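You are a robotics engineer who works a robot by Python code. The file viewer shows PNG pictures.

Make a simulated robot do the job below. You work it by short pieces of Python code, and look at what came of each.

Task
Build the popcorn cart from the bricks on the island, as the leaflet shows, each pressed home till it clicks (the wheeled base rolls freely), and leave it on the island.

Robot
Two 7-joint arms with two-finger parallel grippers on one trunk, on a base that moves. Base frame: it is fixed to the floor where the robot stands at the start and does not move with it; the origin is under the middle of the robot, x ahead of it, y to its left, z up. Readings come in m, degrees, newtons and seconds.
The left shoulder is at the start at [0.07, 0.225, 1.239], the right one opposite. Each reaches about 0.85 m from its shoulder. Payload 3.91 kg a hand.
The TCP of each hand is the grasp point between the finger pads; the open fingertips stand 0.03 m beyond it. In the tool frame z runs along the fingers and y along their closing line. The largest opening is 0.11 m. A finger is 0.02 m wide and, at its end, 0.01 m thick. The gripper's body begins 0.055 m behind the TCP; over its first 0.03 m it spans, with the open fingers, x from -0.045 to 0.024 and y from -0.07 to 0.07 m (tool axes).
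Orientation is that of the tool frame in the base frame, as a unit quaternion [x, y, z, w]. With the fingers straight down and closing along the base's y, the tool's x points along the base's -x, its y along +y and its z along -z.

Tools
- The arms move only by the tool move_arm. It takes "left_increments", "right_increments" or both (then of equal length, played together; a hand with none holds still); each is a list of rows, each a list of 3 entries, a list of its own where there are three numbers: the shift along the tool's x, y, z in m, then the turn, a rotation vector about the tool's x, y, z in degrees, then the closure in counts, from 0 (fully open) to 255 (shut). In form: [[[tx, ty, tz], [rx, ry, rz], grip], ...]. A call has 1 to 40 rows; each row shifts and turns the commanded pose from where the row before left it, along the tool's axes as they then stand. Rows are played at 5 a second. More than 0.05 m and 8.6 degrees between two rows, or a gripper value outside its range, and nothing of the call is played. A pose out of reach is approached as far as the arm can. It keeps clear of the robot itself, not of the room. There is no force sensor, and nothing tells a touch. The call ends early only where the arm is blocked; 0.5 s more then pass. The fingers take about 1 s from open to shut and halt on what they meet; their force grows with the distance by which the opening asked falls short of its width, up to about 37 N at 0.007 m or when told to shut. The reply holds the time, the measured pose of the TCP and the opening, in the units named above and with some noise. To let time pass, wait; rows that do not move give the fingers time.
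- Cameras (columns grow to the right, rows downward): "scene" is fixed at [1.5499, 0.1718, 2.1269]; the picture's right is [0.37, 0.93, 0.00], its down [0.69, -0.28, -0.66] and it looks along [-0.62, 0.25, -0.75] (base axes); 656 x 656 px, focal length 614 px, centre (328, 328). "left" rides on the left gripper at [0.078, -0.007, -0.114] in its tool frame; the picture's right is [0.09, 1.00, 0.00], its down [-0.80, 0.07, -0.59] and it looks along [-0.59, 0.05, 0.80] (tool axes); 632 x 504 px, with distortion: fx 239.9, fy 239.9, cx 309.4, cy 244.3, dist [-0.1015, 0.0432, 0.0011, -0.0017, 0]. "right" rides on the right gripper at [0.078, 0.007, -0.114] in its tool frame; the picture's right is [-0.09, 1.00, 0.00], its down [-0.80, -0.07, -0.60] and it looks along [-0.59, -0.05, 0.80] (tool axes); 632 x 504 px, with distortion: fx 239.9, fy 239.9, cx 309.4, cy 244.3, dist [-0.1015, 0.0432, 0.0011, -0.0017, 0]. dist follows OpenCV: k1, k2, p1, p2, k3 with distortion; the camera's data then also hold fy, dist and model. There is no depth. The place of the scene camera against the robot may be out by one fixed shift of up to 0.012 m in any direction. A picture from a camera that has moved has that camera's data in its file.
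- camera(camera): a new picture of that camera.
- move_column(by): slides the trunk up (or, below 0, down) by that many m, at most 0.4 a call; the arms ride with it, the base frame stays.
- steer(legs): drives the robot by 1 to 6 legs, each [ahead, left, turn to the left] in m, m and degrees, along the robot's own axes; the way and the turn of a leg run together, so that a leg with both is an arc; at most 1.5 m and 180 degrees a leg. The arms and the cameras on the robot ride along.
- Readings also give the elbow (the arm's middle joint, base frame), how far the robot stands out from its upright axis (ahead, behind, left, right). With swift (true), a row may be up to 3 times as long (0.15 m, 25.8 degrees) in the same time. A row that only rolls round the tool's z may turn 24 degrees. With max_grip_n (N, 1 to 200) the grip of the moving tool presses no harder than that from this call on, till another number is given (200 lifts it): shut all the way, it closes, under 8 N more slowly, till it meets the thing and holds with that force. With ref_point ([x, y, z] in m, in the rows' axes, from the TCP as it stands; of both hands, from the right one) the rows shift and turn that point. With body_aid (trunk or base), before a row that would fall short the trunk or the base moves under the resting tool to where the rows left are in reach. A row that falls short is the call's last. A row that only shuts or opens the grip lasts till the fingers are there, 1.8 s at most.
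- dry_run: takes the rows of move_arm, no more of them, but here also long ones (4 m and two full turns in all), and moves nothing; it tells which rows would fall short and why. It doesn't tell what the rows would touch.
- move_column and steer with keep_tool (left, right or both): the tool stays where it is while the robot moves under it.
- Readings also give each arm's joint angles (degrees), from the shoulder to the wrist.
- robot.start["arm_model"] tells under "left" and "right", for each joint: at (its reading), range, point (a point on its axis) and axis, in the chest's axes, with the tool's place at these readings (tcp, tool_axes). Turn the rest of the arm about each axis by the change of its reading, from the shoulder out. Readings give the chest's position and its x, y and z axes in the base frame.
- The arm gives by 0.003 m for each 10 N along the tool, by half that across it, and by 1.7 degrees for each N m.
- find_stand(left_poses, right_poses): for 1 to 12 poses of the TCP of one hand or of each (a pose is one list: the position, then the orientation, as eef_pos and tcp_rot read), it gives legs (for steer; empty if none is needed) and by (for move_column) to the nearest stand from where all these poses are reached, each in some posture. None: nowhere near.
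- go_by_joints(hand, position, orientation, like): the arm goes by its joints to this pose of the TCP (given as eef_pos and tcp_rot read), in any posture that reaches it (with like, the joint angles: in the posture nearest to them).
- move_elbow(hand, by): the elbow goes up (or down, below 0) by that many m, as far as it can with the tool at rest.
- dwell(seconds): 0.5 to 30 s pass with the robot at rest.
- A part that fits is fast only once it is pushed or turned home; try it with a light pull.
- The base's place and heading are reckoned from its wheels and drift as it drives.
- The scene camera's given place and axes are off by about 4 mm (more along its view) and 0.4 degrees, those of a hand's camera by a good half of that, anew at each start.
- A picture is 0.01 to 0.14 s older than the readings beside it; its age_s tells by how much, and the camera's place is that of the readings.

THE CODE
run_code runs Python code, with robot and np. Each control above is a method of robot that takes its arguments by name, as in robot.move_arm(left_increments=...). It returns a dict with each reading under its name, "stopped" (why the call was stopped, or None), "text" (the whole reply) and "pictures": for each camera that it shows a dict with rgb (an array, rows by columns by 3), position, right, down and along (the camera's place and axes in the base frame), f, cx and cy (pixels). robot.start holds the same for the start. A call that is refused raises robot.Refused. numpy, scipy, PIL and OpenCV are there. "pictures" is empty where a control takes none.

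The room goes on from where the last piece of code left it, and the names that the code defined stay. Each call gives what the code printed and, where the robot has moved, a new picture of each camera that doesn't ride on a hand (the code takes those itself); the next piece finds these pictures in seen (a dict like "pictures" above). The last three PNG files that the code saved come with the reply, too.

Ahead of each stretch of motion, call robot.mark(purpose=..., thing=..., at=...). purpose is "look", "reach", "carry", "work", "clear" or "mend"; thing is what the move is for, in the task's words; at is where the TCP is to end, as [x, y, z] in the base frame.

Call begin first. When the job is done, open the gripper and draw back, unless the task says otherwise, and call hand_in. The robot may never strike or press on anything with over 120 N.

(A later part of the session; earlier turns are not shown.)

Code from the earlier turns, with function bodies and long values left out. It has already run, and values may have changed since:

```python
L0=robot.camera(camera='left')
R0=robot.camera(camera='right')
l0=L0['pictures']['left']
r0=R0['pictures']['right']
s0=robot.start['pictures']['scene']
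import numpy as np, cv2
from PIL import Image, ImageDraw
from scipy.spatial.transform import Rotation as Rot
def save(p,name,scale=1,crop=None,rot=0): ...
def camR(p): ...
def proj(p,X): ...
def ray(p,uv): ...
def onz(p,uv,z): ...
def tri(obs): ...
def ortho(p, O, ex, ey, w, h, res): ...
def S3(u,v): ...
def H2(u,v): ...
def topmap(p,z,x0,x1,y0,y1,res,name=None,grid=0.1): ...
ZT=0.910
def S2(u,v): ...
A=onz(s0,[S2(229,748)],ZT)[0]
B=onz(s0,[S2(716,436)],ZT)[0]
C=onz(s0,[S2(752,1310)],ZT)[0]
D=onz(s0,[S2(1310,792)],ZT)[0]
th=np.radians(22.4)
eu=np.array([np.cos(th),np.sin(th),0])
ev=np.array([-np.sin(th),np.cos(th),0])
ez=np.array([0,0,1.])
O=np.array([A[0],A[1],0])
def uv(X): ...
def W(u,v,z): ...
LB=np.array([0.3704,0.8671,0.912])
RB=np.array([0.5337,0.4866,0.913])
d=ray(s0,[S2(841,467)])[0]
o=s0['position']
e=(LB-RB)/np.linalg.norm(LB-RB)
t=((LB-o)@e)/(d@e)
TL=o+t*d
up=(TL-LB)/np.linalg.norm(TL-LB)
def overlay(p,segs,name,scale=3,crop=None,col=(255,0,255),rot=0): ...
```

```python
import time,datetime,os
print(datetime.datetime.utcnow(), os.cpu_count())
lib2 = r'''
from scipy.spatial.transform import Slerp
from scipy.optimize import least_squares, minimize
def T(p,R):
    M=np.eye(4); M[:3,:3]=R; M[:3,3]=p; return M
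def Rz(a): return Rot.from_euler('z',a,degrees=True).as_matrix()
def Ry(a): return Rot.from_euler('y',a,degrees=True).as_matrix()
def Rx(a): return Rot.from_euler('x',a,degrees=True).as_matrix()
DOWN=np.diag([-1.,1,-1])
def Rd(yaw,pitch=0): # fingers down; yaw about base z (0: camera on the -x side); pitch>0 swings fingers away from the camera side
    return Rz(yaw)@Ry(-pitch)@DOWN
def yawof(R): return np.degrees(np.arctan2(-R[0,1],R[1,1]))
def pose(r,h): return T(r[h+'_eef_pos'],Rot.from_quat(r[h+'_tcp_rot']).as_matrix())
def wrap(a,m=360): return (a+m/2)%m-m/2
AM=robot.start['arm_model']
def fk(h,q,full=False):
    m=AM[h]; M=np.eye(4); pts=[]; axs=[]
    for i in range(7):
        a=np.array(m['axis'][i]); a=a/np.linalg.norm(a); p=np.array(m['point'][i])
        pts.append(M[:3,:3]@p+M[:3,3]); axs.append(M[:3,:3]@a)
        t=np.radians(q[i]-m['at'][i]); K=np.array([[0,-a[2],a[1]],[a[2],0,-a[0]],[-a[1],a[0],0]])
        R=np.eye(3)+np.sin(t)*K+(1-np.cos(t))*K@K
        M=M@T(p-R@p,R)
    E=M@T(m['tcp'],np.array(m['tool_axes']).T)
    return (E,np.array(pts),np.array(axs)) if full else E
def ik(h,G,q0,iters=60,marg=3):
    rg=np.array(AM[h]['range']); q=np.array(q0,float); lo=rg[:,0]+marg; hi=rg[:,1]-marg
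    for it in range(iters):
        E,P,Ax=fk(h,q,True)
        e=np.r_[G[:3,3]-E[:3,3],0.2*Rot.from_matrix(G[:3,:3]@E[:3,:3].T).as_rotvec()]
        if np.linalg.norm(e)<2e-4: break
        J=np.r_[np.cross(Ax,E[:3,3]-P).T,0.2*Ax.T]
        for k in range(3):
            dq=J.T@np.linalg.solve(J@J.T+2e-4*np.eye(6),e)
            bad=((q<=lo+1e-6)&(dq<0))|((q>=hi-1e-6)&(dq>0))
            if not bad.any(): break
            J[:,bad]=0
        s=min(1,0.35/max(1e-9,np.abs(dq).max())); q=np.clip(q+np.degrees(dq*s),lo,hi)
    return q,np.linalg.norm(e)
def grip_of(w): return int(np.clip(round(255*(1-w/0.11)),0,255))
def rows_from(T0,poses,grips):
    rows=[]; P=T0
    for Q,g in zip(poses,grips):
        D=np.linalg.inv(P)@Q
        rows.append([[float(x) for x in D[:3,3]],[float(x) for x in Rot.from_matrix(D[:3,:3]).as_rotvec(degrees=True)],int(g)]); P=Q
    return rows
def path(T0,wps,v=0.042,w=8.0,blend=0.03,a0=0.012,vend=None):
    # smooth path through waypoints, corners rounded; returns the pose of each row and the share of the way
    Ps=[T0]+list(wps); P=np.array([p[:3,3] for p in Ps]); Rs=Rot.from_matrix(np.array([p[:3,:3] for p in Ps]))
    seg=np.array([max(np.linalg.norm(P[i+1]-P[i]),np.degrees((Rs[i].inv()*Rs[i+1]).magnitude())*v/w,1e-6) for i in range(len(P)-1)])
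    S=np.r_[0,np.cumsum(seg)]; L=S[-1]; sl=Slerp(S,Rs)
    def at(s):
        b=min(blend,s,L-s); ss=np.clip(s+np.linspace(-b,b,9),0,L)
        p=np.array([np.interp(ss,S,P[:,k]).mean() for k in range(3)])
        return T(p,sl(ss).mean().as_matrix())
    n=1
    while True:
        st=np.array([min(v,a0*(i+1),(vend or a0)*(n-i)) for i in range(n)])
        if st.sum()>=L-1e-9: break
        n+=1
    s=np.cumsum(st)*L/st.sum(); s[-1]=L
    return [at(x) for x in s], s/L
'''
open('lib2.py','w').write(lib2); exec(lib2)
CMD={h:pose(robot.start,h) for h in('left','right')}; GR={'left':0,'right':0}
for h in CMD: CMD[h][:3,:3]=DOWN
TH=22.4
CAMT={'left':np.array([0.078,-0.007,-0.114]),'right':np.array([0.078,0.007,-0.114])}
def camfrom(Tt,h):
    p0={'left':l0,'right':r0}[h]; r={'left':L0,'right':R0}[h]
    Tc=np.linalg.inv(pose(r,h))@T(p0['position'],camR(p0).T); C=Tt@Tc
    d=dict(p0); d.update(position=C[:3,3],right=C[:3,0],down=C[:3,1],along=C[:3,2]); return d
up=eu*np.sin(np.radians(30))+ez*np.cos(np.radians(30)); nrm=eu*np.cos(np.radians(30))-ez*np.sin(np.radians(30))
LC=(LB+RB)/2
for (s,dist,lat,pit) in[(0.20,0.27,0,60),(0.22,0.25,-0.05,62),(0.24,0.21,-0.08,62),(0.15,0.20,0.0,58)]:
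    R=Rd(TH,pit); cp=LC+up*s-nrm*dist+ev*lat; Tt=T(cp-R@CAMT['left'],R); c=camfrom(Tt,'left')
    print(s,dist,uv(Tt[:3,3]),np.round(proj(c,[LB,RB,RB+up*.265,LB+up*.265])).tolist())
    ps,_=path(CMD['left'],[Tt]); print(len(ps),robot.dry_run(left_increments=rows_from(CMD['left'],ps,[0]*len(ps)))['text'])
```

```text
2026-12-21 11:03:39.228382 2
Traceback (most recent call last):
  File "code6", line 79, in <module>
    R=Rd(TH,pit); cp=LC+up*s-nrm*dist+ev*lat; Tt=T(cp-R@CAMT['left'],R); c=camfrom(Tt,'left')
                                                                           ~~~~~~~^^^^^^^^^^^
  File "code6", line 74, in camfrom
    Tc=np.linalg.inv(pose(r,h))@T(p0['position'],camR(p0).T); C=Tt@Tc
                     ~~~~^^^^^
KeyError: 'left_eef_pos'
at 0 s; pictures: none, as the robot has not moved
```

```python
print(L0.keys())
TC0={h:np.linalg.inv(pose(robot.start,h))@T(p['position'],camR(p).T) for h,p in(('left',l0),('right',r0))}
print(TC0)
def camfrom(Tt,h):
    C=Tt@TC0[h]
    d=dict({'left':l0,'right':r0}[h]); d.update(position=C[:3,3],right=C[:3,0],down=C[:3,1],along=C[:3,2]); return d
for (s,dist,lat,pit) in[(0.20,0.27,0,60),(0.22,0.25,-0.05,62),(0.24,0.21,-0.08,62),(0.15,0.20,0.0,58)]:
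    R=Rd(TH,pit); cp=LC+up*s-nrm*dist+ev*lat; Tt=T(cp-R@CAMT['left'],R); c=camfrom(Tt,'left')
    print(s,dist,uv(Tt[:3,3]),np.round(proj(c,[LB,RB,RB+up*.265,LB+up*.265])).tolist())
    ps,_=path(CMD['left'],[Tt]); d=robot.dry_run(left_increments=rows_from(CMD['left'],ps,[0]*len(ps))); print(len(ps),d)
for i in range(3):
    c=robot.camera(camera='left')['pictures']['left']; print(c['position'],c['along'],c['right'],np.abs(c['rgb'].astype(float)-l0['rgb']).mean())
```

```text
dict_keys(['stopped', 'text', 'taken', 'pictures'])
{'left': array([[ 0.0886, -0.8001, -0.5933,  0.0762],
       [ 0.9961,  0.0705,  0.0536, -0.0076],
       [-0.001 , -0.5957,  0.8032, -0.1146],
       [ 0.    ,  0.    ,  0.    ,  1.    ]]), 'right': array([[-0.0879, -0.8004, -0.593 ,  0.0772],
       [ 0.9961, -0.0713, -0.0514,  0.0086],
       [-0.0012, -0.5952,  0.8036, -0.1148],
       [ 0.    ,  0.    ,  0.    ,  1.    ]])}
0.2 0.27 [[0.2167 0.6222 1.2313]] [[3849.0, -4618.0], [-6738.0, -12361.0], [115.0, 130.0], [483.0, 162.0]]
11 {'stopped': None, 'text': 'every row is in reach', 'every row is in reach': '', 'pictures': {}}
0.22 0.25 [[0.2436 0.5722 1.2434]] [[52246.0, -58062.0], [-57759.0, -145049.0], [143.0, 105.0], [553.0, 144.0]]
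11 {'stopped': None, 'text': 'every row is in reach', 'every row is in reach': '', 'pictures': {}}
0.24 0.21 [[0.2882 0.5422 1.2407]] [[7471432.0, -7250014.0], [-98209443.0, -309482245.0], [144.0, 87.0], [667.0, 128.0]]
12 {'stopped': None, 'text': 'every row is in reach', 'every row is in reach': '', 'pictures': {}}
0.15 0.2 [[0.2526 0.6222 1.1481]] [[4399.0, -3929.0], [-10100.0, -13354.0], [87.0, 208.0], [497.0, 238.0]]
11 {'stopped': None, 'text': 'every row is in reach', 'every row is in reach': '', 'pictures': {}}
[0.2243 0.4074 1.2381] [ 0.5917  0.0536 -0.8044] [-0.0886  0.9961  0.0012] 6.4982942368227175
[0.2243 0.4074 1.2381] [ 0.5917  0.0536 -0.8044] [-0.0886  0.9961  0.0012] 10.81420994909919
[0.2243 0.4074 1.2381] [ 0.5917  0.0536 -0.8044] [-0.0886  0.9961  0.0012] 1.1562552324023843
at 0 s; pictures: scene
```

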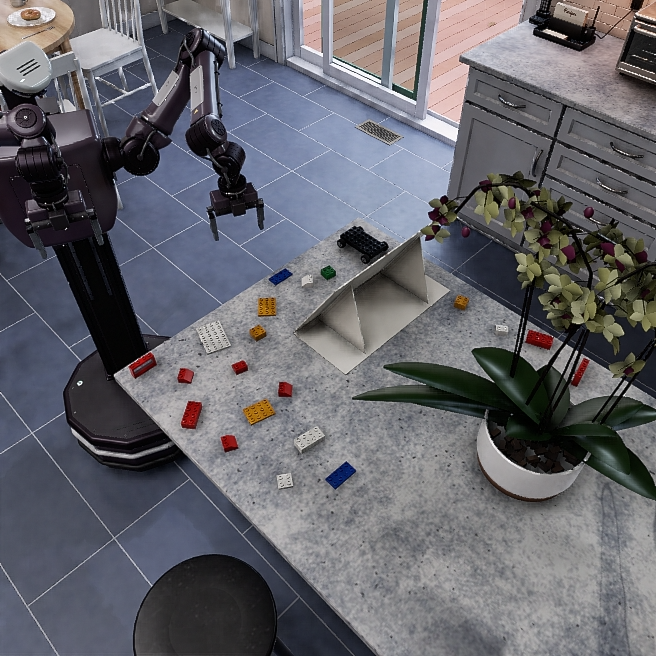

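```python
for (s,dist,lat,pit) in[(0.13,0.26,-0.03,48),(0.14,0.23,-0.05,48),(0.14,0.22,-0.06,52),(0.13,0.21,-0.06,55),(0.16,0.23,-0.05,42)]:
    R=Rd(TH,pit); cp=LC+up*s-nrm*dist+ev*lat; Tt=T(cp-R@CAMT['left'],R); c=camfrom(Tt,'left')
    tip=Tt[:3,3]+Tt[:3,2]*0.03
    print(s,dist,uv(Tt[:3,3]),'clear',round((LC-tip)@nrm,3))
    for ss in (0.265,0.18,0.095,0.008): print('   ',np.round(proj(c,[LC+up*ss+ev*k for k in(0.2,0.1,0,-0.1,-0.2)])).astype(int).tolist())
```

```text
0.13 0.26 [[0.1896 0.5922 1.1368]] clear 0.103
    [[470, 266], [399, 261], [321, 256], [239, 250], [157, 245]]
    [[495, 204], [417, 195], [329, 187], [236, 179], [144, 173]]
    [[528, 124], [437, 112], [339, 100], [234, 90], [127, 81]]
    [[596, -5], [469, -5], [352, -19], [229, -38], [80, -80]]
0.14 0.23 [[0.2205 0.5722 1.1304]] clear 0.073
    [[503, 272], [427, 267], [342, 262], [250, 256], [158, 249]]
    [[537, 203], [450, 194], [354, 184], [249, 175], [144, 169]]
    [[589, 109], [479, 99], [369, 84], [249, 72], [123, 60]]
    [[758, -105], [545, -66], [394, -71], [243, -99], [40, -185]]
0.14 0.22 [[0.2302 0.5622 1.135 ]] clear 0.067
    [[518, 262], [440, 257], [353, 250], [259, 244], [164, 237]]
    [[561, 191], [469, 181], [369, 170], [258, 160], [147, 153]]
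    [[648, 78], [510, 76], [389, 60], [258, 45], [117, 27]]
    [[1086, -347], [669, -207], [442, -177], [245, -225], [-72, -433]]
0.13 0.21 [[0.2341 0.5622 1.1286]] clear 0.06
    [[520, 263], [442, 257], [354, 251], [258, 244], [162, 238]]
    [[570, 192], [474, 182], [371, 170], [256, 160], [141, 153]]
    [[683, 68], [525, 71], [394, 55], [255, 38], [102, 17]]
    [[1431, -578], [781, -326], [474, -260], [228, -330], [-241, -706]]
0.16 0.23 [[0.2279 0.5722 1.1335]] clear 0.069
    [[510, 280], [431, 276], [343, 270], [247, 264], [153, 257]]
    [[538, 208], [451, 199], [354, 189], [248, 180], [142, 173]]
    [[578, 116], [473, 106], [366, 91], [250, 79], [130, 68]]
    [[680, -47], [515, -30], [384, -40], [250, -62], [85, -115]]
at 0 s; pictures: none, as the robot has not moved
```

```python
LAST=robot.start
def upd(r):
    global LAST
    LAST=r
    if r.get('stopped'): print('STOPPED',r['stopped'])
    return r
def play(hp,**kw):
    # hp: hand -> (poses, grips)
    n=max(len(v[0]) for v in hp.values()); r=None
    hp={h:(list(p)+[p[-1]]*(n-len(p)),list(g)+[g[-1]]*(n-len(g))) for h,(p,g) in hp.items()}
    for i in range(0,n,40):
        a={h+'_increments':rows_from(CMD[h],p[i:i+40],g[i:i+40]) for h,(p,g) in hp.items()}
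        r=upd(robot.move_arm(**a,**kw))
        for h,(p,g) in hp.items(): CMD[h]=p[min(n,i+40)-1].copy(); GR[h]=g[min(n,i+40)-1]
        if r.get('stopped'): print(r['text']); break
    return r
def mk(h,wps,grip=None,gfrom=0.0,gto=0.7,**kw):
    ps,s=path(CMD[h],wps,**kw); g1=GR[h] if grip is None else grip
    gs=[int(round(GR[h]+(g1-GR[h])*np.clip((x-gfrom)/(gto-gfrom),0,1))) for x in s]
    return ps,gs
def rep(h):
    P=pose(LAST,h); d=P[:3,3]-CMD[h][:3,3]
    print(h,'at',uv(P[:3,3])[0],'err mm',np.round(d*1e3,1),'rot err',np.round(Rot.from_matrix(P[:3,:3]@CMD[h][:3,:3].T).as_rotvec(degrees=True),2),'open',LAST[h+'_opening'],'q',LAST[h+'_joint angles'],'t',LAST['clock'])
def shot(h,n=4):
    ps=[robot.camera(camera=h)['pictures'][h] for i in range(n)]
    p=dict(ps[-1]); a=np.array([q['rgb'] for q in ps],np.float32); m=a.mean((1,2,3),keepdims=True)
    p['rgb']=np.clip((a*(m.mean()/m)).mean(0)+.5,0,255).astype(np.uint8); p['hand']=h
    return p
best=None
for (s,dist,lat,pit) in[(0.185,0.21,-0.06,62)]:
    R=Rd(TH,pit); cp=LC+up*s-nrm*dist+ev*lat; Tt=T(cp-R@CAMT['left'],R); c=camfrom(Tt,'left')
    print(s,dist,uv(Tt[:3,3]),'clear',round((LC-Tt[:3,3]-Tt[:3,2]*0.03)@nrm,3))
    for ss in (0.265,0.18,0.095): print('   ',np.round(proj(c,[LC+up*ss+ev*k for k in(0.2,0.1,0,-0.1,-0.2)])).astype(int).tolist())
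for (s,dist,lat,pit) in[(0.14,0.22,-0.06,62),(0.13,0.22,-0.06,60),(0.11,0.215,-0.06,66),(0.15,0.21,-0.06,60)]:
    R=Rd(TH,pit); cp=LC+up*s-nrm*dist+ev*lat; Tt=T(cp-R@CAMT['left'],R); c=camfrom(Tt,'left')
    print(s,dist,uv(Tt[:3,3]),'clear',round((LC-Tt[:3,3]-Tt[:3,2]*0.03)@nrm,3))
    for ss in (0.265,0.18,0.095): print('   ',np.round(proj(c,[LC+up*ss+ev*k for k in(0.2,0.1,0,-0.1,-0.2)])).astype(int).tolist())
```

```text
0.185 0.21 [[0.2607 0.5622 1.1931]] clear 0.069
    [[559, 193], [467, 184], [368, 172], [258, 163], [148, 155]]
    [[678, 77], [523, 78], [394, 62], [254, 45], [103, 26]]
    [[1610, -650], [828, -346], [484, -263], [221, -338], [-323, -781]]
0.14 0.22 [[0.2296 0.5622 1.1591]] clear 0.079
    [[523, 225], [444, 217], [356, 209], [261, 202], [166, 195]]
    [[586, 148], [482, 138], [376, 124], [259, 112], [139, 104]]
    [[802, -46], [565, -9], [409, -16], [253, -39], [59, -97]]
0.13 0.22 [[0.225  0.5622 1.1456]] clear 0.076
    [[516, 239], [439, 233], [354, 225], [261, 218], [168, 212]]
    [[570, 168], [474, 158], [372, 145], [259, 134], [145, 127]]
    [[716, 24], [536, 36], [399, 23], [256, 4], [92, -28]]
0.11 0.215 [[0.2175 0.5622 1.1402]] clear 0.08
    [[512, 232], [437, 225], [353, 218], [263, 211], [172, 205]]
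    [[572, 165], [475, 155], [372, 142], [259, 131], [144, 123]]
    [[754, 8], [550, 28], [404, 16], [253, -4], [76, -43]]
0.15 0.21 [[0.2437 0.5622 1.158 ]] clear 0.066
    [[533, 230], [451, 222], [359, 214], [259, 206], [159, 199]]
    [[603, 148], [491, 138], [380, 124], [256, 111], [130, 102]]
    [[868, -78], [586, -24], [415, -28], [250, -53], [32, -127]]
at 0 s; pictures: none, as the robot has not moved
```

```python
s,dist,lat,pit=0.125,0.225,-0.07,61
R=Rd(TH,pit); cp=LC+up*s-nrm*dist+ev*lat; Tt=T(cp-R@CAMT['left'],R)
robot.mark(purpose='look',thing='leaflet',at=Tt[:3,3].tolist())
play({'left':mk('left',[Tt])}); rep('left')
l1=shot('left',8); r_l1=LAST
save(l1,'a.png',2,rot=180)
im=ortho(l1,LB+up*0.30+ev*0.01,-ev,-up,0.44,0.24,0.0003); Image.fromarray(im).save('b.png')
```

```text
left at [0.2154 0.5511 1.1474] err mm [-1.9 -2.1  1.2] rot err [ 0.06  0.31 -0.12] open 0.1104 q [45.3, 119.0, -55.9, 109.5, -21.2, -9.4, 114.7] t 3.4
at 3 s; pictures: scene, a.png, b.png
```

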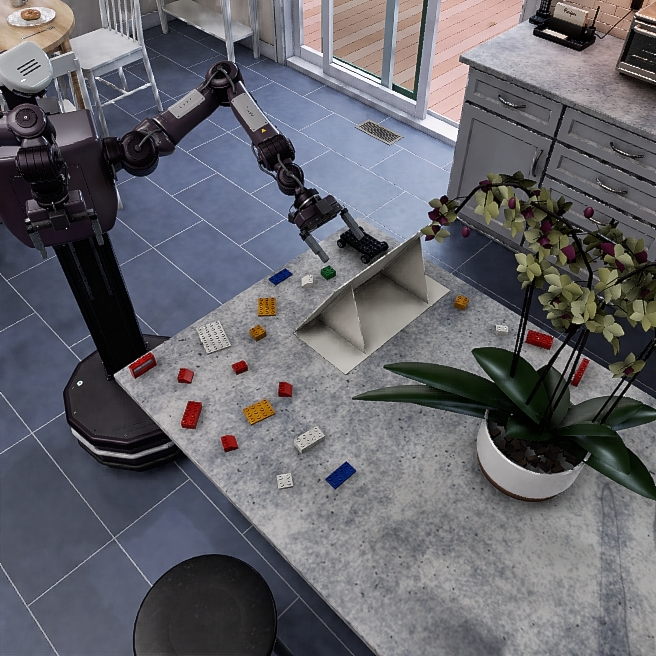

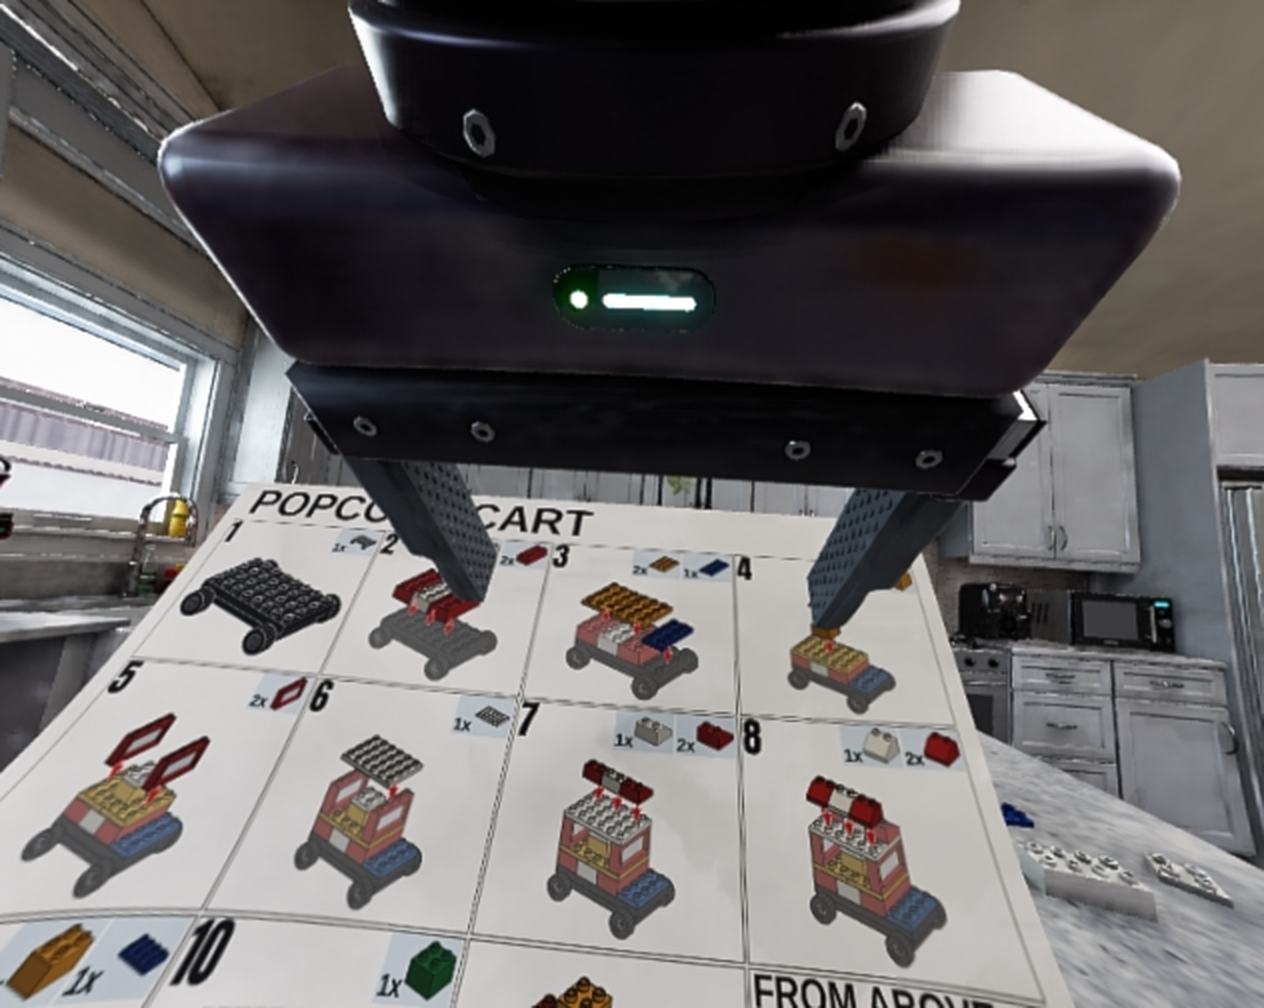

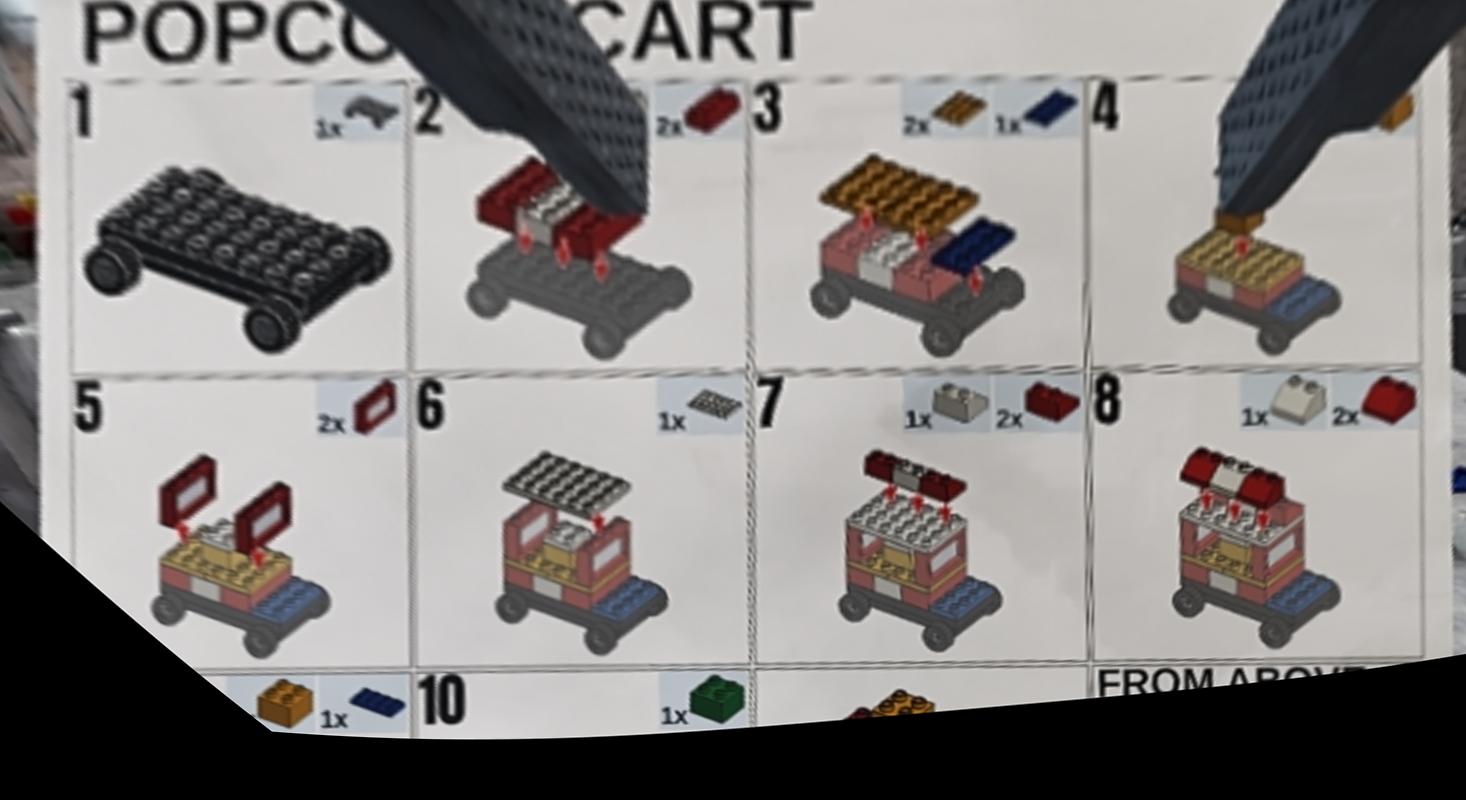

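```python
def panel(p,i,j,res=0.00013):
    return ortho(p,LB+up*(0.262-0.087*i)-ev*(0.022+0.1015*j),-ev,-up,0.085,0.08,res)
Image.fromarray(np.hstack([panel(l1,0,2),panel(l1,0,3)])).save('a.png')
Image.fromarray(np.hstack([panel(l1,1,0),panel(l1,1,1)])).save('b.png')
Image.fromarray(np.hstack([panel(l1,1,2),panel(l1,1,3)])).save('c.png')
print(LAST['text']); print(l1['position'], (pose(LAST,'left')@TC0['left'])[:3,3])
```

```text
clock: 3.4
left_eef_pos: [0.4789, 0.6185, 1.1474]
left_tcp_rot: [-0.166, 0.847, 0.099, 0.496]
left_opening: 0.1104
left_joint angles: [45.3, 119.0, -55.9, 109.5, -21.2, -9.4, 114.7]
left_elbow: [-0.0138, 0.494, 1.3405]
right_eef_pos: [0.3751, 0.0252, 1.2526]
right_tcp_rot: [0.0, 1.0, -0.001, -0.001]
right_opening: 0.11
right_joint angles: [146.9, 7.8, -102.4, 93.7, -83.8, 55.8, 172.6]
right_elbow: [0.2366, -0.2452, 1.4865]
left joints allow a turn about the tool's z of: [310.0, -60.0]
trunk travel left (down, up): [-0.734, 0.206]
robot x, y, heading: [-0.0002, 0.0001, 0.0]
stands out: [0.533, 0.265, 0.691, 0.303]
chest position: [0.002, 0.004, 1.2374]
chest axes: [[1.0, 0.0, -0.0025], [0.0, 1.0, -0.0024], [0.0025, 0.0024, 1.0]]
[0.3557 0.5598 1.1351] [0.3547 0.5595 1.1369]
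at 3 s; pictures: a.png, b.png, c.png
```

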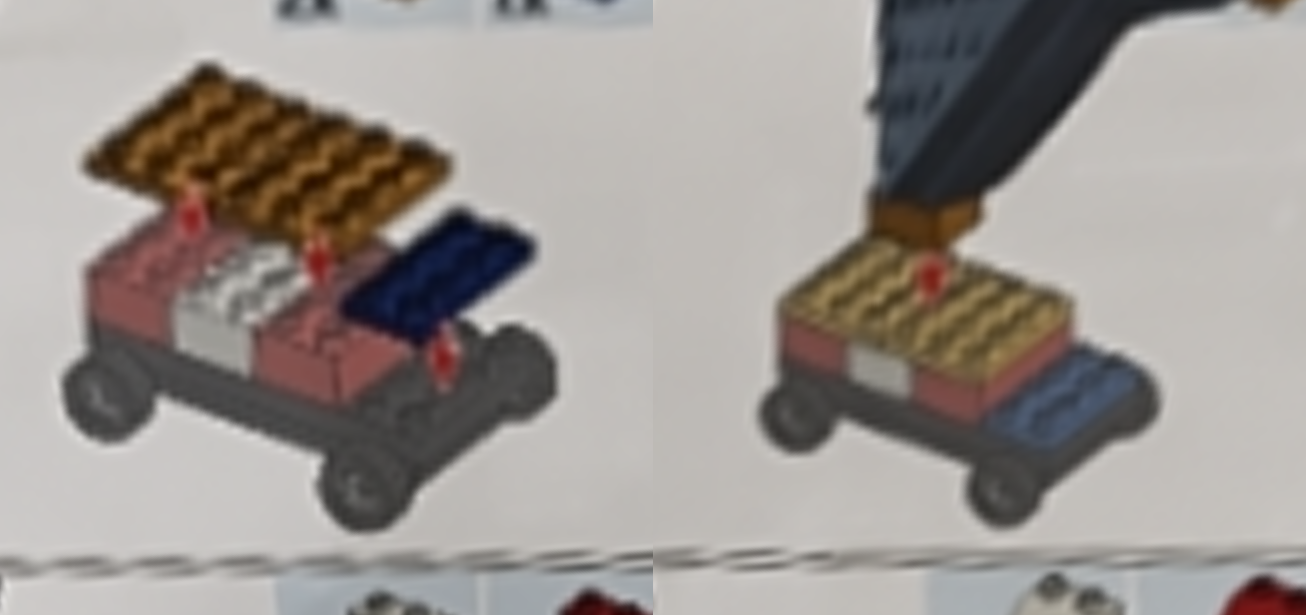

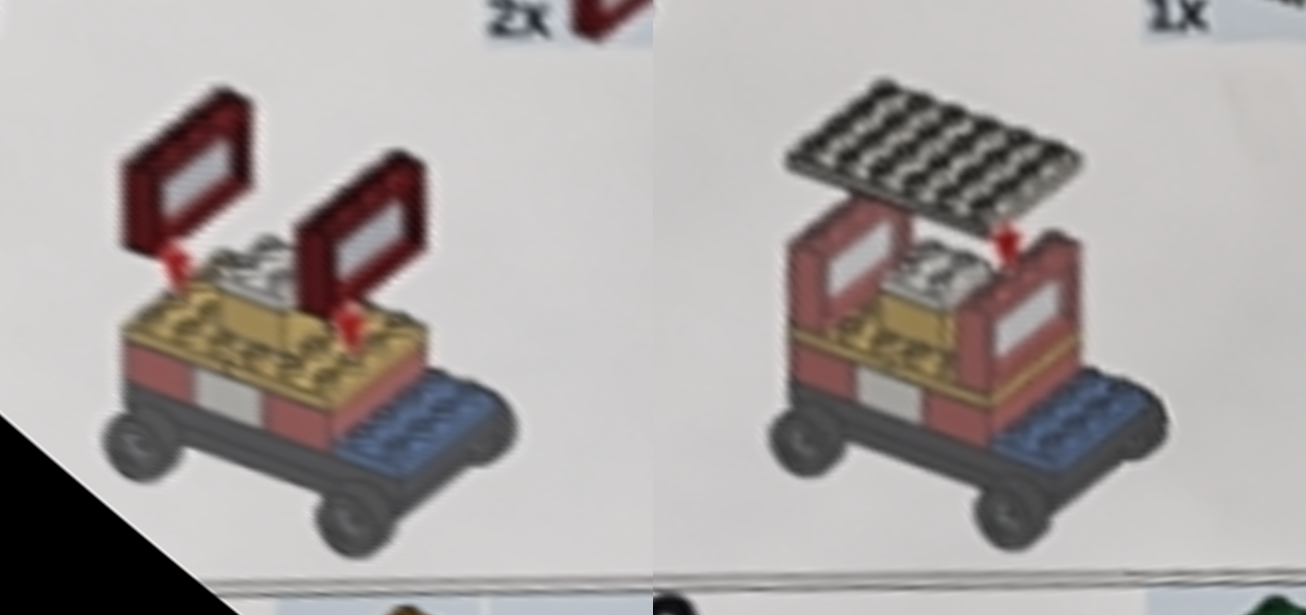

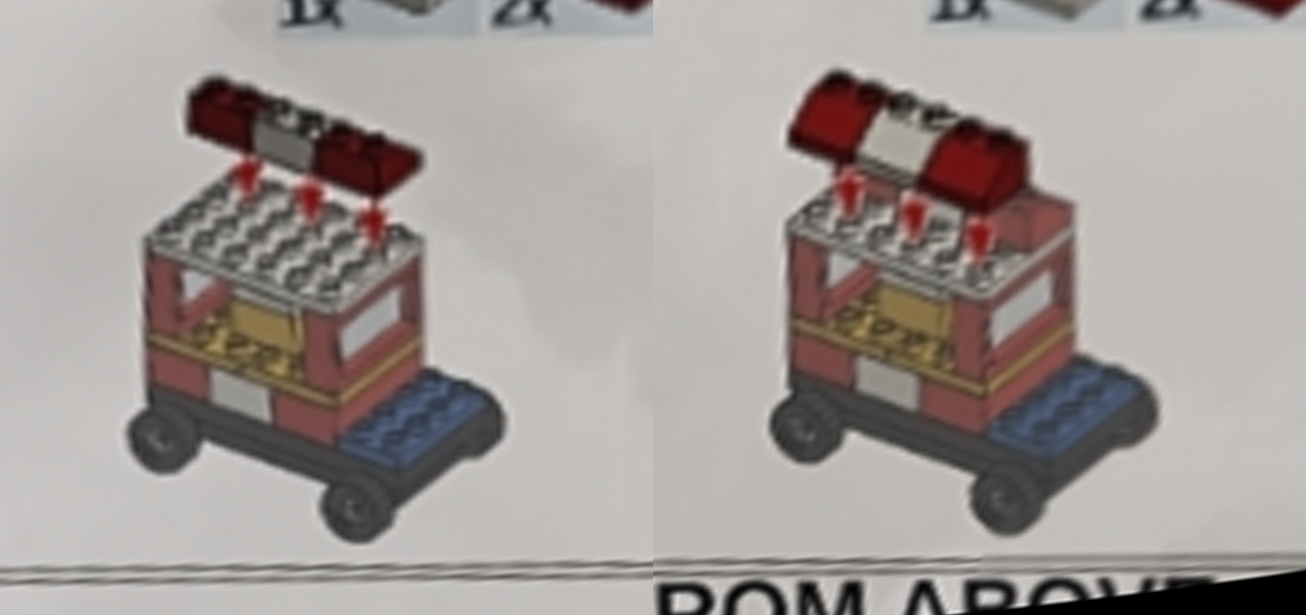

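```python
print(np.linalg.inv(pose(LAST,'left'))@T(l1['position'],camR(l1).T))
def chestT(r): return T(r['chest position'],np.array(r['chest axes']).T)
for r in (robot.start,LAST):
    for h in('left','right'):
        E=chestT(r)@fk(h,r[h+'_joint angles']); print(h,(E[:3,3]-r[h+'_eef_pos'])*1e3)
QN={'left':[45,100,-60,95,-60,45,0],'right':[135,10,-100,90,-60,50,0]}
E,P,Ax=fk('left',robot.start['left_joint angles'],True); print(P)
for h in('left','right'):
    for q in ([0,0,0,2,0,0,0],[0,90,0,2,0,0,0],[90,0,0,2,0,0,0],[0,0,0,90,0,0,0],[0,45,0,90,0,0,0],[0,45,0,90,0,45,0],[0,45,0,90,45,0,0]):
        E,P,Ax=fk(h,q,True); print(h,q,'elbow',P[3].round(2),'tcp',E[:3,3].round(2),'x',E[:3,0].round(2),'z',E[:3,2].round(2))
```

```text
[[ 0.0877 -0.8012 -0.5919  0.0773]
 [ 0.9961  0.0696  0.0534 -0.0076]
 [-0.0016 -0.5943  0.8042 -0.1129]
 [ 0.      0.      0.      1.    ]]
left [-2.9558 -1.434   0.3952]
right [-3.3602 -1.9056  1.1508]
left [-3.6328 -0.8756  0.1446]
right [-4.053  -1.4151  1.2646]
[[0.0669 0.1528 0.0006]
 [0.0669 0.2228 0.0008]
 [0.0412 0.2859 0.0595]
 [0.0004 0.4376 0.2003]
 [0.2705 0.3696 0.1361]
 [0.294  0.4101 0.0775]
 [0.2942 0.4102 0.0225]]
left [0, 0, 0, 2, 0, 0, 0] elbow [ 0.09  0.22 -0.3 ] tcp [ 0.09  0.22 -0.85] x [-1.   -0.   -0.04] z [ 0.04  0.   -1.  ]
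left [0, 90, 0, 2, 0, 0, 0] elbow [0.09 0.52 0.  ] tcp [0.09 1.07 0.  ] x [-1.    0.03 -0.  ] z [0.03 1.   0.  ]
left [90, 0, 0, 2, 0, 0, 0] elbow [0.37 0.22 0.02] tcp [0.92 0.22 0.02] x [ 0.04  0.   -1.  ] z [ 1.   -0.    0.04]
left [0, 0, 0, 90, 0, 0, 0] elbow [ 0.09  0.22 -0.3 ] tcp [ 0.64  0.22 -0.32] x [ 0.  0. -1.] z [1. 0. 0.]
left [0, 45, 0, 90, 0, 0, 0] elbow [ 0.09  0.44 -0.21] tcp [ 0.64  0.45 -0.22] x [ 0.    0.71 -0.71] z [1. 0. 0.]
left [0, 45, 0, 90, 0, 45, 0] elbow [ 0.09  0.44 -0.21] tcp [ 0.58  0.35 -0.13] x [ 0.71  0.5  -0.5 ] z [ 0.71 -0.5   0.5 ]
left [0, 45, 0, 90, 45, 0, 0] elbow [ 0.09  0.44 -0.21] tcp [ 0.56  0.58 -0.09] x [ 0.    0.71 -0.71] z [0.71 0.5  0.5 ]
right [0, 0, 0, 2, 0, 0, 0] elbow [ 0.09 -0.23 -0.3 ] tcp [ 0.09 -0.23 -0.85] x [-1.   -0.   -0.04] z [ 0.04  0.   -1.  ]
right [0, 90, 0, 2, 0, 0, 0] elbow [ 0.09 -0.53 -0.  ] tcp [ 0.09 -1.08 -0.  ] x [-1.   -0.03 -0.  ] z [ 0.03 -1.   -0.  ]
right [90, 0, 0, 2, 0, 0, 0] elbow [ 0.37 -0.23  0.02] tcp [ 0.92 -0.23  0.02] x [ 0.04  0.   -1.  ] z [ 1.   -0.    0.04]
right [0, 0, 0, 90, 0, 0, 0] elbow [ 0.09 -0.23 -0.3 ] tcp [ 0.64 -0.23 -0.32] x [ 0.  0. -1.] z [ 1. -0.  0.]
right [0, 45, 0, 90, 0, 0, 0] elbow [ 0.09 -0.44 -0.21] tcp [ 0.64 -0.45 -0.23] x [ 0.   -0.71 -0.71] z [ 1. -0.  0.]
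right [0, 45, 0, 90, 0, 45, 0] elbow [ 0.09 -0.44 -0.21] tcp [ 0.58 -0.36 -0.13] x [ 0.71 -0.5  -0.5 ] z [0.71 0.5  0.5 ]
right [0, 45, 0, 90, 45, 0, 0] elbow [ 0.09 -0.44 -0.21] tcp [ 0.56 -0.59 -0.09] x [ 0.   -0.71 -0.71] z [ 0.71 -0.5   0.5 ]
at 3 s; pictures: none, as the robot has not moved
```

```python
def standT(u,v,hd,z=1.36): return T(W(u,v,z),Rz(TH+hd))
def GT(u,v,z,yaw,pit=0): return T(W(u,v,z),Rd(TH+yaw,pit))
SEED={'left':[10,20,0,80,0,-80,0],'right':[10,20,0,80,0,-80,0]}
def chk(st,h,name,G):
    q,e=ik(h,np.linalg.inv(st)@G,SEED[h]); E,P,_=fk(h,q,True); el=(st@np.r_[P[3],1])[:3]
    print('%-6s %-10s e=%.3f'%(h,name,e),np.round(q).astype(int),'elbow',uv(el)[0].round(2)); return q
st=standT(0.45,1.26,-90)
chk(st,'right','redB',GT(.672,.859,.945,-61)); chk(st,'right','cart',GT(.158,.773,.98,0)); chk(st,'left','winB',GT(.80,.837,.96,7)); chk(st,'left','winB',GT(.80,.837,.96,187))
q_r=chk(st,'right','travel',st@T([0.36,-0.2,-0.16],Rd(0,25))); q_l=chk(st,'left','travel',st@T([0.36,0.2,-0.10],Rd(0,60)))
for z in(1.36,1.28):
  print(z); st=standT(-0.31,0.55,0,z)
  for n,g in dict(cart=GT(.11,.773,.98,0),roof=GT(.12,.773,1.07,90),roof2=GT(.12,.773,1.07,-90),redA=GT(.238,.064,.945,45),winA=GT(.027,.065,.96,0),sl=GT(.358,.08,.945,0),plB=GT(.34,.182,.942,-20),w24=GT(.473,.216,.945,0)).items(): chk(st,'right',n,g)
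  chk(st,'left','cart',GT(.11,.773,1.0,0))
```

```text
right  redB       e=0.036 [ 19 -20 -50  70 -16 -92  40] elbow [0.34 1.09 1.1 ]
right  cart       e=0.000 [  16   -8   25   95  -41 -112  -74] elbow [0.26 1.09 1.08]
left   winB       e=0.000 [   1   13    4  103   42 -110   53] elbow [0.74 1.17 1.07]
left   winB       e=0.000 [  13  -12   41  102  -53 -112  -72] elbow [0.62 1.11 1.08]
right  travel     e=0.073 [   0    4   -7  141    1 -112    8] elbow [0.21 1.17 1.06]
left   travel     e=0.106 [  12  -20    4  141  -81 -112   64] elbow [0.57 1.11 1.09]
1.36
right  cart       e=0.045 [ 21 -20 -50  74 -10 -95  63] elbow [-0.13  0.44  1.11]
right  roof       e=0.056 [  29  -20  -58   82   28 -107  -56] elbow [-0.1   0.44  1.12]
right  roof2      e=0.057 [  33  -20  -60   80   39 -112  116] elbow [-0.09  0.44  1.13]
right  redA       e=0.000 [ 33  18  29  56 -37 -94 -42] elbow [-0.07  0.22  1.13]
right  winA       e=0.000 [   5   -3   51  106  -19 -108  -33] elbow [-0.2   0.32  1.06]
right  sl         e=0.021 [ 75  21   6   5   1 -63 -23] elbow [0.03 0.21 1.31]
right  plB        e=0.000 [ 49  10   9  35   2 -85   4] elbow [-0.01  0.27  1.18]
right  w24        e=0.086 [ 70   9  -2   5  -7 -66  -2] elbow [0.04 0.28 1.28]
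left   cart       e=0.007 [  -2    0    0  116    0 -112    0] elbow [-0.23  0.77  1.06]
1.28
right  cart       e=0.051 [  26  -20  -56   83   20 -107   40] elbow [-0.11  0.44  1.04]
right  roof       e=0.071 [  34  -20  -57   88   27 -112  -55] elbow [-0.08  0.44  1.06]
right  roof2      e=0.070 [  39  -20  -63   84   49 -112  111] elbow [-0.06  0.44  1.07]
right  redA       e=0.000 [  37   14   34   66  -36 -108  -46] elbow [-0.06  0.24  1.06]
right  winA       e=0.028 [  -3    4   39  117   12 -112  -50] elbow [-0.24  0.29  0.98]
right  sl         e=0.002 [ 72  21   6   7   0 -80 -22] elbow [0.03 0.21 1.21]
right  plB        e=0.000 [ 48  10   8  49   2 -98   5] elbow [-0.01  0.27  1.1 ]
right  w24        e=0.066 [ 77   9  -2   5  -7 -73  -2] elbow [0.05 0.28 1.24]
left   cart       e=0.048 [  -4   -3    3  127   -7 -112    3] elbow [-0.25  0.76  0.98]
at 3 s; pictures: none, as the robot has not moved
```

```python
rng=np.random.default_rng(0)
def margin(h,q,n=7):
    rg=np.array(AM[h]['range']); m=np.minimum(q-rg[:,0],rg[:,1]-q); return m[:n].min()
def selfmotion(h,G,q,step=4,nmax=70):
    out=[q]
    for sg in(1,-1):
        x=q.copy(); prev=None; br=[]
        for k in range(nmax):
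            E,P,Ax=fk(h,x,True); J=np.r_[np.cross(Ax,E[:3,3]-P).T,0.2*Ax.T]; n=np.linalg.svd(J)[2][-1]
            if prev is None: n=n*sg*np.sign(n[2]+1e-9)
            elif n@prev<0: n=-n
            prev=n; y,e=ik(h,G,x+n*step,iters=8,marg=0)
            if e>1e-3 or np.linalg.norm(y-x)<step*0.4: break
            x=y; br.append(x)
        out=out+br if sg==1 else br[::-1]+out
    return np.array(out)
SEEDS=[[10,20,0,80,0,-80,0],[45,70,-60,90,-70,-40,60],[45,110,-60,100,-70,30,120],[120,20,-100,90,-75,50,150],[90,40,-90,80,-75,0,90],[45,110,-60,100,-70,30,-100],[120,20,-100,90,-75,50,-100]]
def branches(h,G):
    res=[]
    for s in SEEDS:
        q,e=ik(h,G,s,marg=0)
        if e<1e-3 and not any(np.abs(b-q).max(1).min()<8 for b in res): res.append(selfmotion(h,G,q,step=8,nmax=40))
    return res
def scan(st,h,name,G):
    bs=branches(h,np.linalg.inv(st)@G)
    if not bs: print(h,name,'NONE')
    for b in bs:
        m=[margin(h,q) for q in b]; i=int(np.argmax(m)); el=[fk(h,q,True)[1][3][2] for q in b]
        print('%-5s %-8s n=%2d marg=%3.0f'%(h,name,len(b),m[i]),np.round(b[i]).astype(int),'elbow dz %.2f (%.2f..%.2f)'%(el[i],min(el),max(el)))
t0=time.time()
for z in(1.36,1.24):
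  print(z); st=standT(0.45,1.26,-90,z)
  scan(st,'right','redB',GT(.672,.859,.945,-61)); scan(st,'right','cart',GT(.158,.773,.98,0)); scan(st,'left','winB',GT(.80,.837,.96,7)); scan(st,'left','winB',GT(.80,.837,.96,187))
  st=standT(-0.31,0.55,0,z)
  for n,g in dict(cart=GT(.11,.773,.98,0),roof=GT(.12,.773,1.07,90),roof2=GT(.12,.773,1.07,-90),redA=GT(.238,.064,.945,45),winA=GT(.027,.065,.96,0),plB=GT(.34,.182,.942,-20)).items(): scan(st,'right',n,g)
  scan(st,'left','cart',GT(.11,.773,1.0,0))
print(time.time()-t0)
```

```text
1.36
right redB NONE
right cart     n=19 marg=  6 [  11    2    9   98   -1 -109  -98] elbow dz -0.29 (-0.29..-0.27)
right cart     n=14 marg= 21 [  99   47 -126   92  -60    5   44] elbow dz 0.02 (-0.08..0.07)
left  winB     n=22 marg=  8 [   2    0   20  106   -2 -107   79] elbow dz -0.30 (-0.30..-0.28)
left  winB     n=17 marg= 23 [  95   64 -123  101  -61   -3 -138] elbow dz 0.00 (-0.10..0.05)
left  winB     n=22 marg=  8 [   1    1   19  106    3 -107 -104] elbow dz -0.30 (-0.30..-0.28)
left  winB     n=18 marg= 22 [  93   65 -121  100  -62   -3   41] elbow dz -0.00 (-0.10..0.05)
right cart NONE
right roof NONE
right roof2 NONE
right redA     n=69 marg= 24 [ 37  23  28  48 -58 -91 -22] elbow dz -0.21 (-0.24..0.00)
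right winA     n=21 marg=  7 [   0    1   43  107    0 -108  -44] elbow dz -0.30 (-0.30..-0.28)
right winA     n=64 marg= 34 [-32 105  -7 104 -48   4 109] elbow dz 0.05 (-0.01..0.13)
right plB      n=24 marg= 31 [ 50  13   8  33 -15 -84  20] elbow dz -0.17 (-0.18..-0.09)
left  cart     n= 8 marg=  1 [  -1   -1    1  115   -2 -114    1] elbow dz -0.30 (-0.30..-0.30)
left  cart     n=13 marg= 20 [ 100   49 -123  110  -64   -2  149] elbow dz 0.03 (-0.06..0.10)
1.24
right redB NONE
right cart     n= 9 marg= 14 [ 119   49 -130   99  -70   16   47] elbow dz 0.09 (0.03..0.13)
left  winB     n= 8 marg= 11 [ 123   66 -134  110  -73    8 -134] elbow dz 0.06 (0.02..0.09)
left  winB     n= 8 marg= 11 [ 123   66 -134  110  -73    8   46] elbow dz 0.06 (0.02..0.09)
right cart NONE
right roof NONE
right roof2 NONE
right redA     n=16 marg=  3 [  35   18   22   73    2 -112  -75] elbow dz -0.22 (-0.22..-0.20)
right redA     n=10 marg= 14 [ 107   49 -133   59  -69   24   55] elbow dz 0.05 (-0.00..0.07)
right winA     n=20 marg= 27 [ -1 117 -25 113 -57  15 112] elbow dz 0.13 (0.02..0.22)
right plB      n=41 marg= 17 [ 64   8  -3  28  67 -97 -53] elbow dz -0.11 (-0.17..-0.03)
right plB      n= 9 marg= 10 [  92   16 -137   21  -72   43  122] elbow dz -0.00 (-0.04..0.03)
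left  cart     n=10 marg= 15 [ 126   48 -130  118  -69   15  155] elbow dz 0.12 (0.05..0.17)
2.019436836242676
at 3 s; pictures: none, as the robot has not moved
```

```python
import copy
rg7=copy.deepcopy(AM['right']['range'][6]); AM['right']['range'][6]=[-900,900]
ys=np.arange(0.3,-0.91,-0.1)
for dz in(-0.42,-0.30,-0.20):
    print('dz',dz,'   y:',' '.join('%6.1f'%y for y in ys))
    for x in np.arange(0.7,0.05,-0.1):
        row=[]
        for y in ys:
            bs=branches('right',T([x,y,dz],Rd(0))); d=u=-1
            for b in bs:
                for q in b:
                    m=margin('right',q,6)
                    if q[5]<-50: d=max(d,m)
                    else: u=max(u,m)
            row.append('%3s/%-2s'%('%d'%d if d>=0 else '.','%d'%u if u>=0 else '.'))
        print('x=%.1f        '%x,' '.join(row))
AM['right']['range'][6]=rg7
```

```text
dz -0.42    y:    0.3    0.2    0.1   -0.0   -0.1   -0.2   -0.3   -0.4   -0.5   -0.6   -0.7   -0.8   -0.9
x=0.7           ./.    ./.    ./.    ./.    ./.    ./.    ./.    ./.    ./.    ./.    ./.    ./.    ./. 
x=0.6           ./.    ./.    ./.   11/4   19/22  22/22  23/23  29/22  31/.    ./.    ./.    ./.    ./. 
x=0.5           ./.    ./.    5/6   14/23  13/25  12/25  12/24  13/25  17/23  31/23   ./.    ./.    ./. 
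x=0.4           ./.    ./.   11/14  11/25  10/24  10/23  10/24  10/23  12/24  16/24  31/23   ./.    ./. 
x=0.3           ./.    4/.   11/13  10/24  12/23  14/19  14/20  11/24  10/39  12/42  21/26  12/5    ./. 
x=0.2           ./.   10/.   10/8   12/19  12/12   6/6    8/6   13/16  11/29  10/39  15/45  31/25   ./. 
x=0.1           ./.   11/.   10/0   15/9    6/6    ./.    ./.    6/9    9/23  10/30  14/38  32/46   ./. 
dz -0.3    y:    0.3    0.2    0.1   -0.0   -0.1   -0.2   -0.3   -0.4   -0.5   -0.6   -0.7   -0.8   -0.9
x=0.7           ./.    ./.    ./.    ./.   14/.   22/.   23/.    ./.    ./.    ./.    ./.    ./.    ./. 
x=0.6           ./.    ./.    ./.    7/12   4/19   2/18   2/16   5/15  17/11  13/.    ./.    ./.    ./. 
x=0.5           ./.    ./.    2/9    ./21   ./22   ./18   ./15   ./15   0/12   7/12  23/.    ./.    ./. 
x=0.4           ./.    ./.    ./14   ./25   ./21   ./17   ./13   ./8    ./28   ./29   8/14   ./.    ./. 
x=0.3           ./.    ./.    ./14   ./22   ./10   ./5    ./6    ./15   ./28   ./30   1/34  22/9    ./. 
x=0.2           ./.    ./.    ./8    ./10   ./.    ./.    ./.    ./2    ./17   ./24   ./31  11/40   ./. 
x=0.1           ./.    ./.    ./.    ./4    ./.    ./.    ./.    ./.    ./3    ./11   ./22   7/37   ./. 
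dz -0.2    y:    0.3    0.2    0.1   -0.0   -0.1   -0.2   -0.3   -0.4   -0.5   -0.6   -0.7   -0.8   -0.9
x=0.7           ./.    ./.    ./.    ./.   14/.   14/.   14/.   17/.    ./.    ./.    ./.    ./.    ./. 
x=0.6           ./.    ./.    ./.    ./12   ./16   ./14   ./10   ./7    0/.   16/.    ./.    ./.    ./. 
x=0.5           ./.    ./.    ./9    ./21   ./20   ./15   ./11   ./15   ./16   ./14  15/2    ./.    ./. 
x=0.4           ./.    ./.    ./16   ./26   ./23   ./15   ./18   ./20   ./19   ./22   ./22   ./.    ./. 
x=0.3           ./.    ./.    ./17   ./18   ./6    ./0    ./2    ./11   ./18   ./21   ./25  12/26   ./. 
x=0.2           ./.    ./.    ./12   ./5    ./.    ./.    ./.    ./.    ./12   ./15   ./21   ./30   ./. 
x=0.1           ./.    ./.    ./5    ./.    ./.    ./.    ./.    ./.    ./.    ./5    ./15   ./28   ./.
at 3 s; pictures: none, as the robot has not moved
```

```python
def baseT(r=None):
    x,y,a=(r or LAST)['robot x, y, heading']; return T([x,y,0],Rz(a))
def legs_to(pts):
    B=baseT(); legs=[]
    for (u,v,hd) in pts:
        N=T(W(u,v,0),Rz(TH+hd)); D=np.linalg.inv(B)@N; t=np.arctan2(D[1,0],D[0,0])
        V=np.eye(2) if abs(t)<1e-6 else np.array([[np.sin(t),-(1-np.cos(t))],[1-np.cos(t),np.sin(t)]])/t
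        a=np.linalg.solve(V,D[:2,3]); legs.append([float(a[0]),float(a[1]),float(np.degrees(t))]); B=N
    return legs
def arc_pts(legs,n=10):
    B=baseT(); out=[]
    for a,b,t in legs:
        for s in np.linspace(0,1,n+1)[1:]:
            tt=np.radians(t)*s; V=np.eye(2) if abs(tt)<1e-6 else np.array([[np.sin(tt),-(1-np.cos(tt))],[1-np.cos(tt),np.sin(tt)]])/tt
            N=B@T(np.r_[V@np.array([a,b])*s,0],Rz(t*s)); out.append(N)
        B=N
    return out
def drive(pts):
    B0=baseT(); r=upd(robot.steer(legs=legs_to(pts))); D=baseT()@np.linalg.inv(B0)
    for h in CMD: CMD[h]=D@CMD[h]
    B=baseT(); print('robot at',uv(B[:3,3])[0][:2],'heading',round(LAST['robot x, y, heading'][2]-TH,1),'t',LAST['clock']); return r
def column(by):
    t0=LAST['trunk travel left (down, up)'][1]; r=upd(robot.move_column(by=by)); d=t0-LAST['trunk travel left (down, up)'][1]
    for h in CMD: CMD[h][2,3]+=d
    print('chest',LAST['chest position'],LAST['trunk travel left (down, up)']); return r
def dry(hp):
    n=max(len(v[0]) for v in hp.values())
    a={h+'_increments':rows_from(CMD[h],(list(p)+[p[-1]]*(n-len(p)))[:40],(list(g)+[g[-1]]*(n-len(g)))[:40]) for h,(p,g) in hp.items()}
    t=robot.dry_run(**a)['text']; return t
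def go(hp,**kw):
    t=dry(hp)
    if 'every row is in reach' not in t: print('DRY:',t); raise RuntimeError('not in reach')
    r=play(hp,**kw)
    for h in hp: rep(h)
    return r
robot.mark(purpose='reach',thing='red 2x4 brick behind the leaflet',at=W(.672,.859,1.0).tolist())
column(0.16)
go({'left':mk('left',[T([0.42,0.33,1.28],Rd(0,65))]),'right':mk('right',[T([0.37,-0.04,1.24],Rd(0,0))])})
print(LAST['text'])
print(np.array([uv(B[:3,3])[0][:2] for B in arc_pts(legs_to([(-0.38,1.12,-30)]),5)]))
```

```text
chest [0.0044, 0.0039, 1.3992] [-0.894, 0.046]
DRY: left hand would fall short: row 8, 9, 10 (row 8: joint 1, 2, 4, 5 at its end (1 is at the shoulder); short by 0.013 m and 1.0 degrees; the last pose is in reach with the trunk moved by -0.2 m; with body_aid the robot looks for a place from which the rows are in reach)
right hand would fall short: row 1, 2, 3, 4, 5, 6, 7 (row 1: joint 5, 7 at its end (1 is at the shoulder); short by 0.008 m and 0.0 degrees; another posture of the arm reaches the last pose; with body_aid the robot looks for a place from which the rows are in reach)
Traceback (most recent call last):
  File "code16", line 39, in <module>
    go({'left':mk('left',[T([0.42,0.33,1.28],Rd(0,65))]),'right':mk('right',[T([0.37,-0.04,1.24],Rd(0,0))])})
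    ~~^^^^^^^^^^^^^^^^^^^^^^^^^^^^^^^^^^^^^^^^^^^^^^^^^^^^^^^^^^^^^^^^^^^^^^^^^^^^^^^^^^^^^^^^^^^^^^^^^^^^^^^
  File "code16", line 33, in go
    if 'every row is in reach' not in t: print('DRY:',t); raise RuntimeError('not in reach')
                                                          ^^^^^^^^^^^^^^^^^^^^^^^^^^^^^^^^^^
RuntimeError: not in reach
at 6 s; pictures: scene
```

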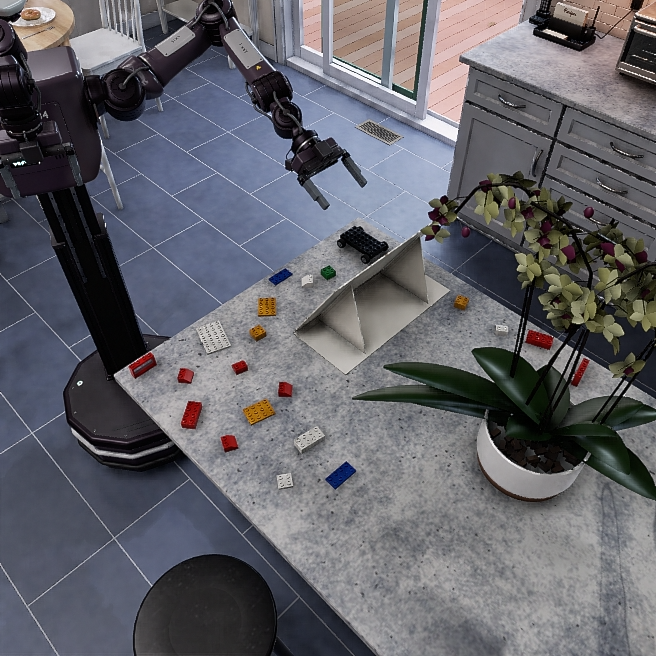

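```python
l2=shot('left',4); r2=shot('right',4); r_l2=LAST
save(l2,'a.png',2,rot=180)
rep('left'); rep('right')
for G in [T([0.42,0.40,1.22],Rd(0,0)),T([0.45,0.40,1.25],Rd(-10,40)),T([0.45,0.3,1.25],Rd(-20,40)),T([0.48,0.3,1.25],Rd(-20,60)),T([0.40,0.1,1.25],Rd(-40,50))]:
    print(dry({'left':mk('left',[G])}))
for G in [T([0.37,-0.04,1.24],Rd(29,0)),T([0.37,-0.02,1.24],Rd(40,0))]:
    print(dry({'right':mk('right',[G])}))
```

```text
left at [0.2153 0.5514 1.3058] err mm [-2.1 -1.8 -0.4] rot err [ 0.04  0.4  -0.11] open 0.1104 q [45.1, 119.1, -56.1, 109.7, -20.7, -9.6, 114.8] t 5.9
right at [-0.1049  0.0407  1.4134] err mm [ 2.  -0.3  0.8] rot err [-0.11  0.11  0.  ] open 0.11 q [146.7, 8.0, -102.4, 94.0, -83.6, 55.6, 172.8] t 5.9
every row is in reach
every row is in reach
every row is in reach
every row is in reach
left hand would fall short: row 10, 11, 12, 13, 14, 15, 16 (row 10: joint 1, 4 at its end (1 is at the shoulder); short by 0.005 m and 0.0 degrees; the last pose is in reach with the trunk moved by -0.15 m; with body_aid the robot looks for a place from which the rows are in reach)
every row is in reach
every row is in reach
at 6 s; pictures: scene, a.png
```

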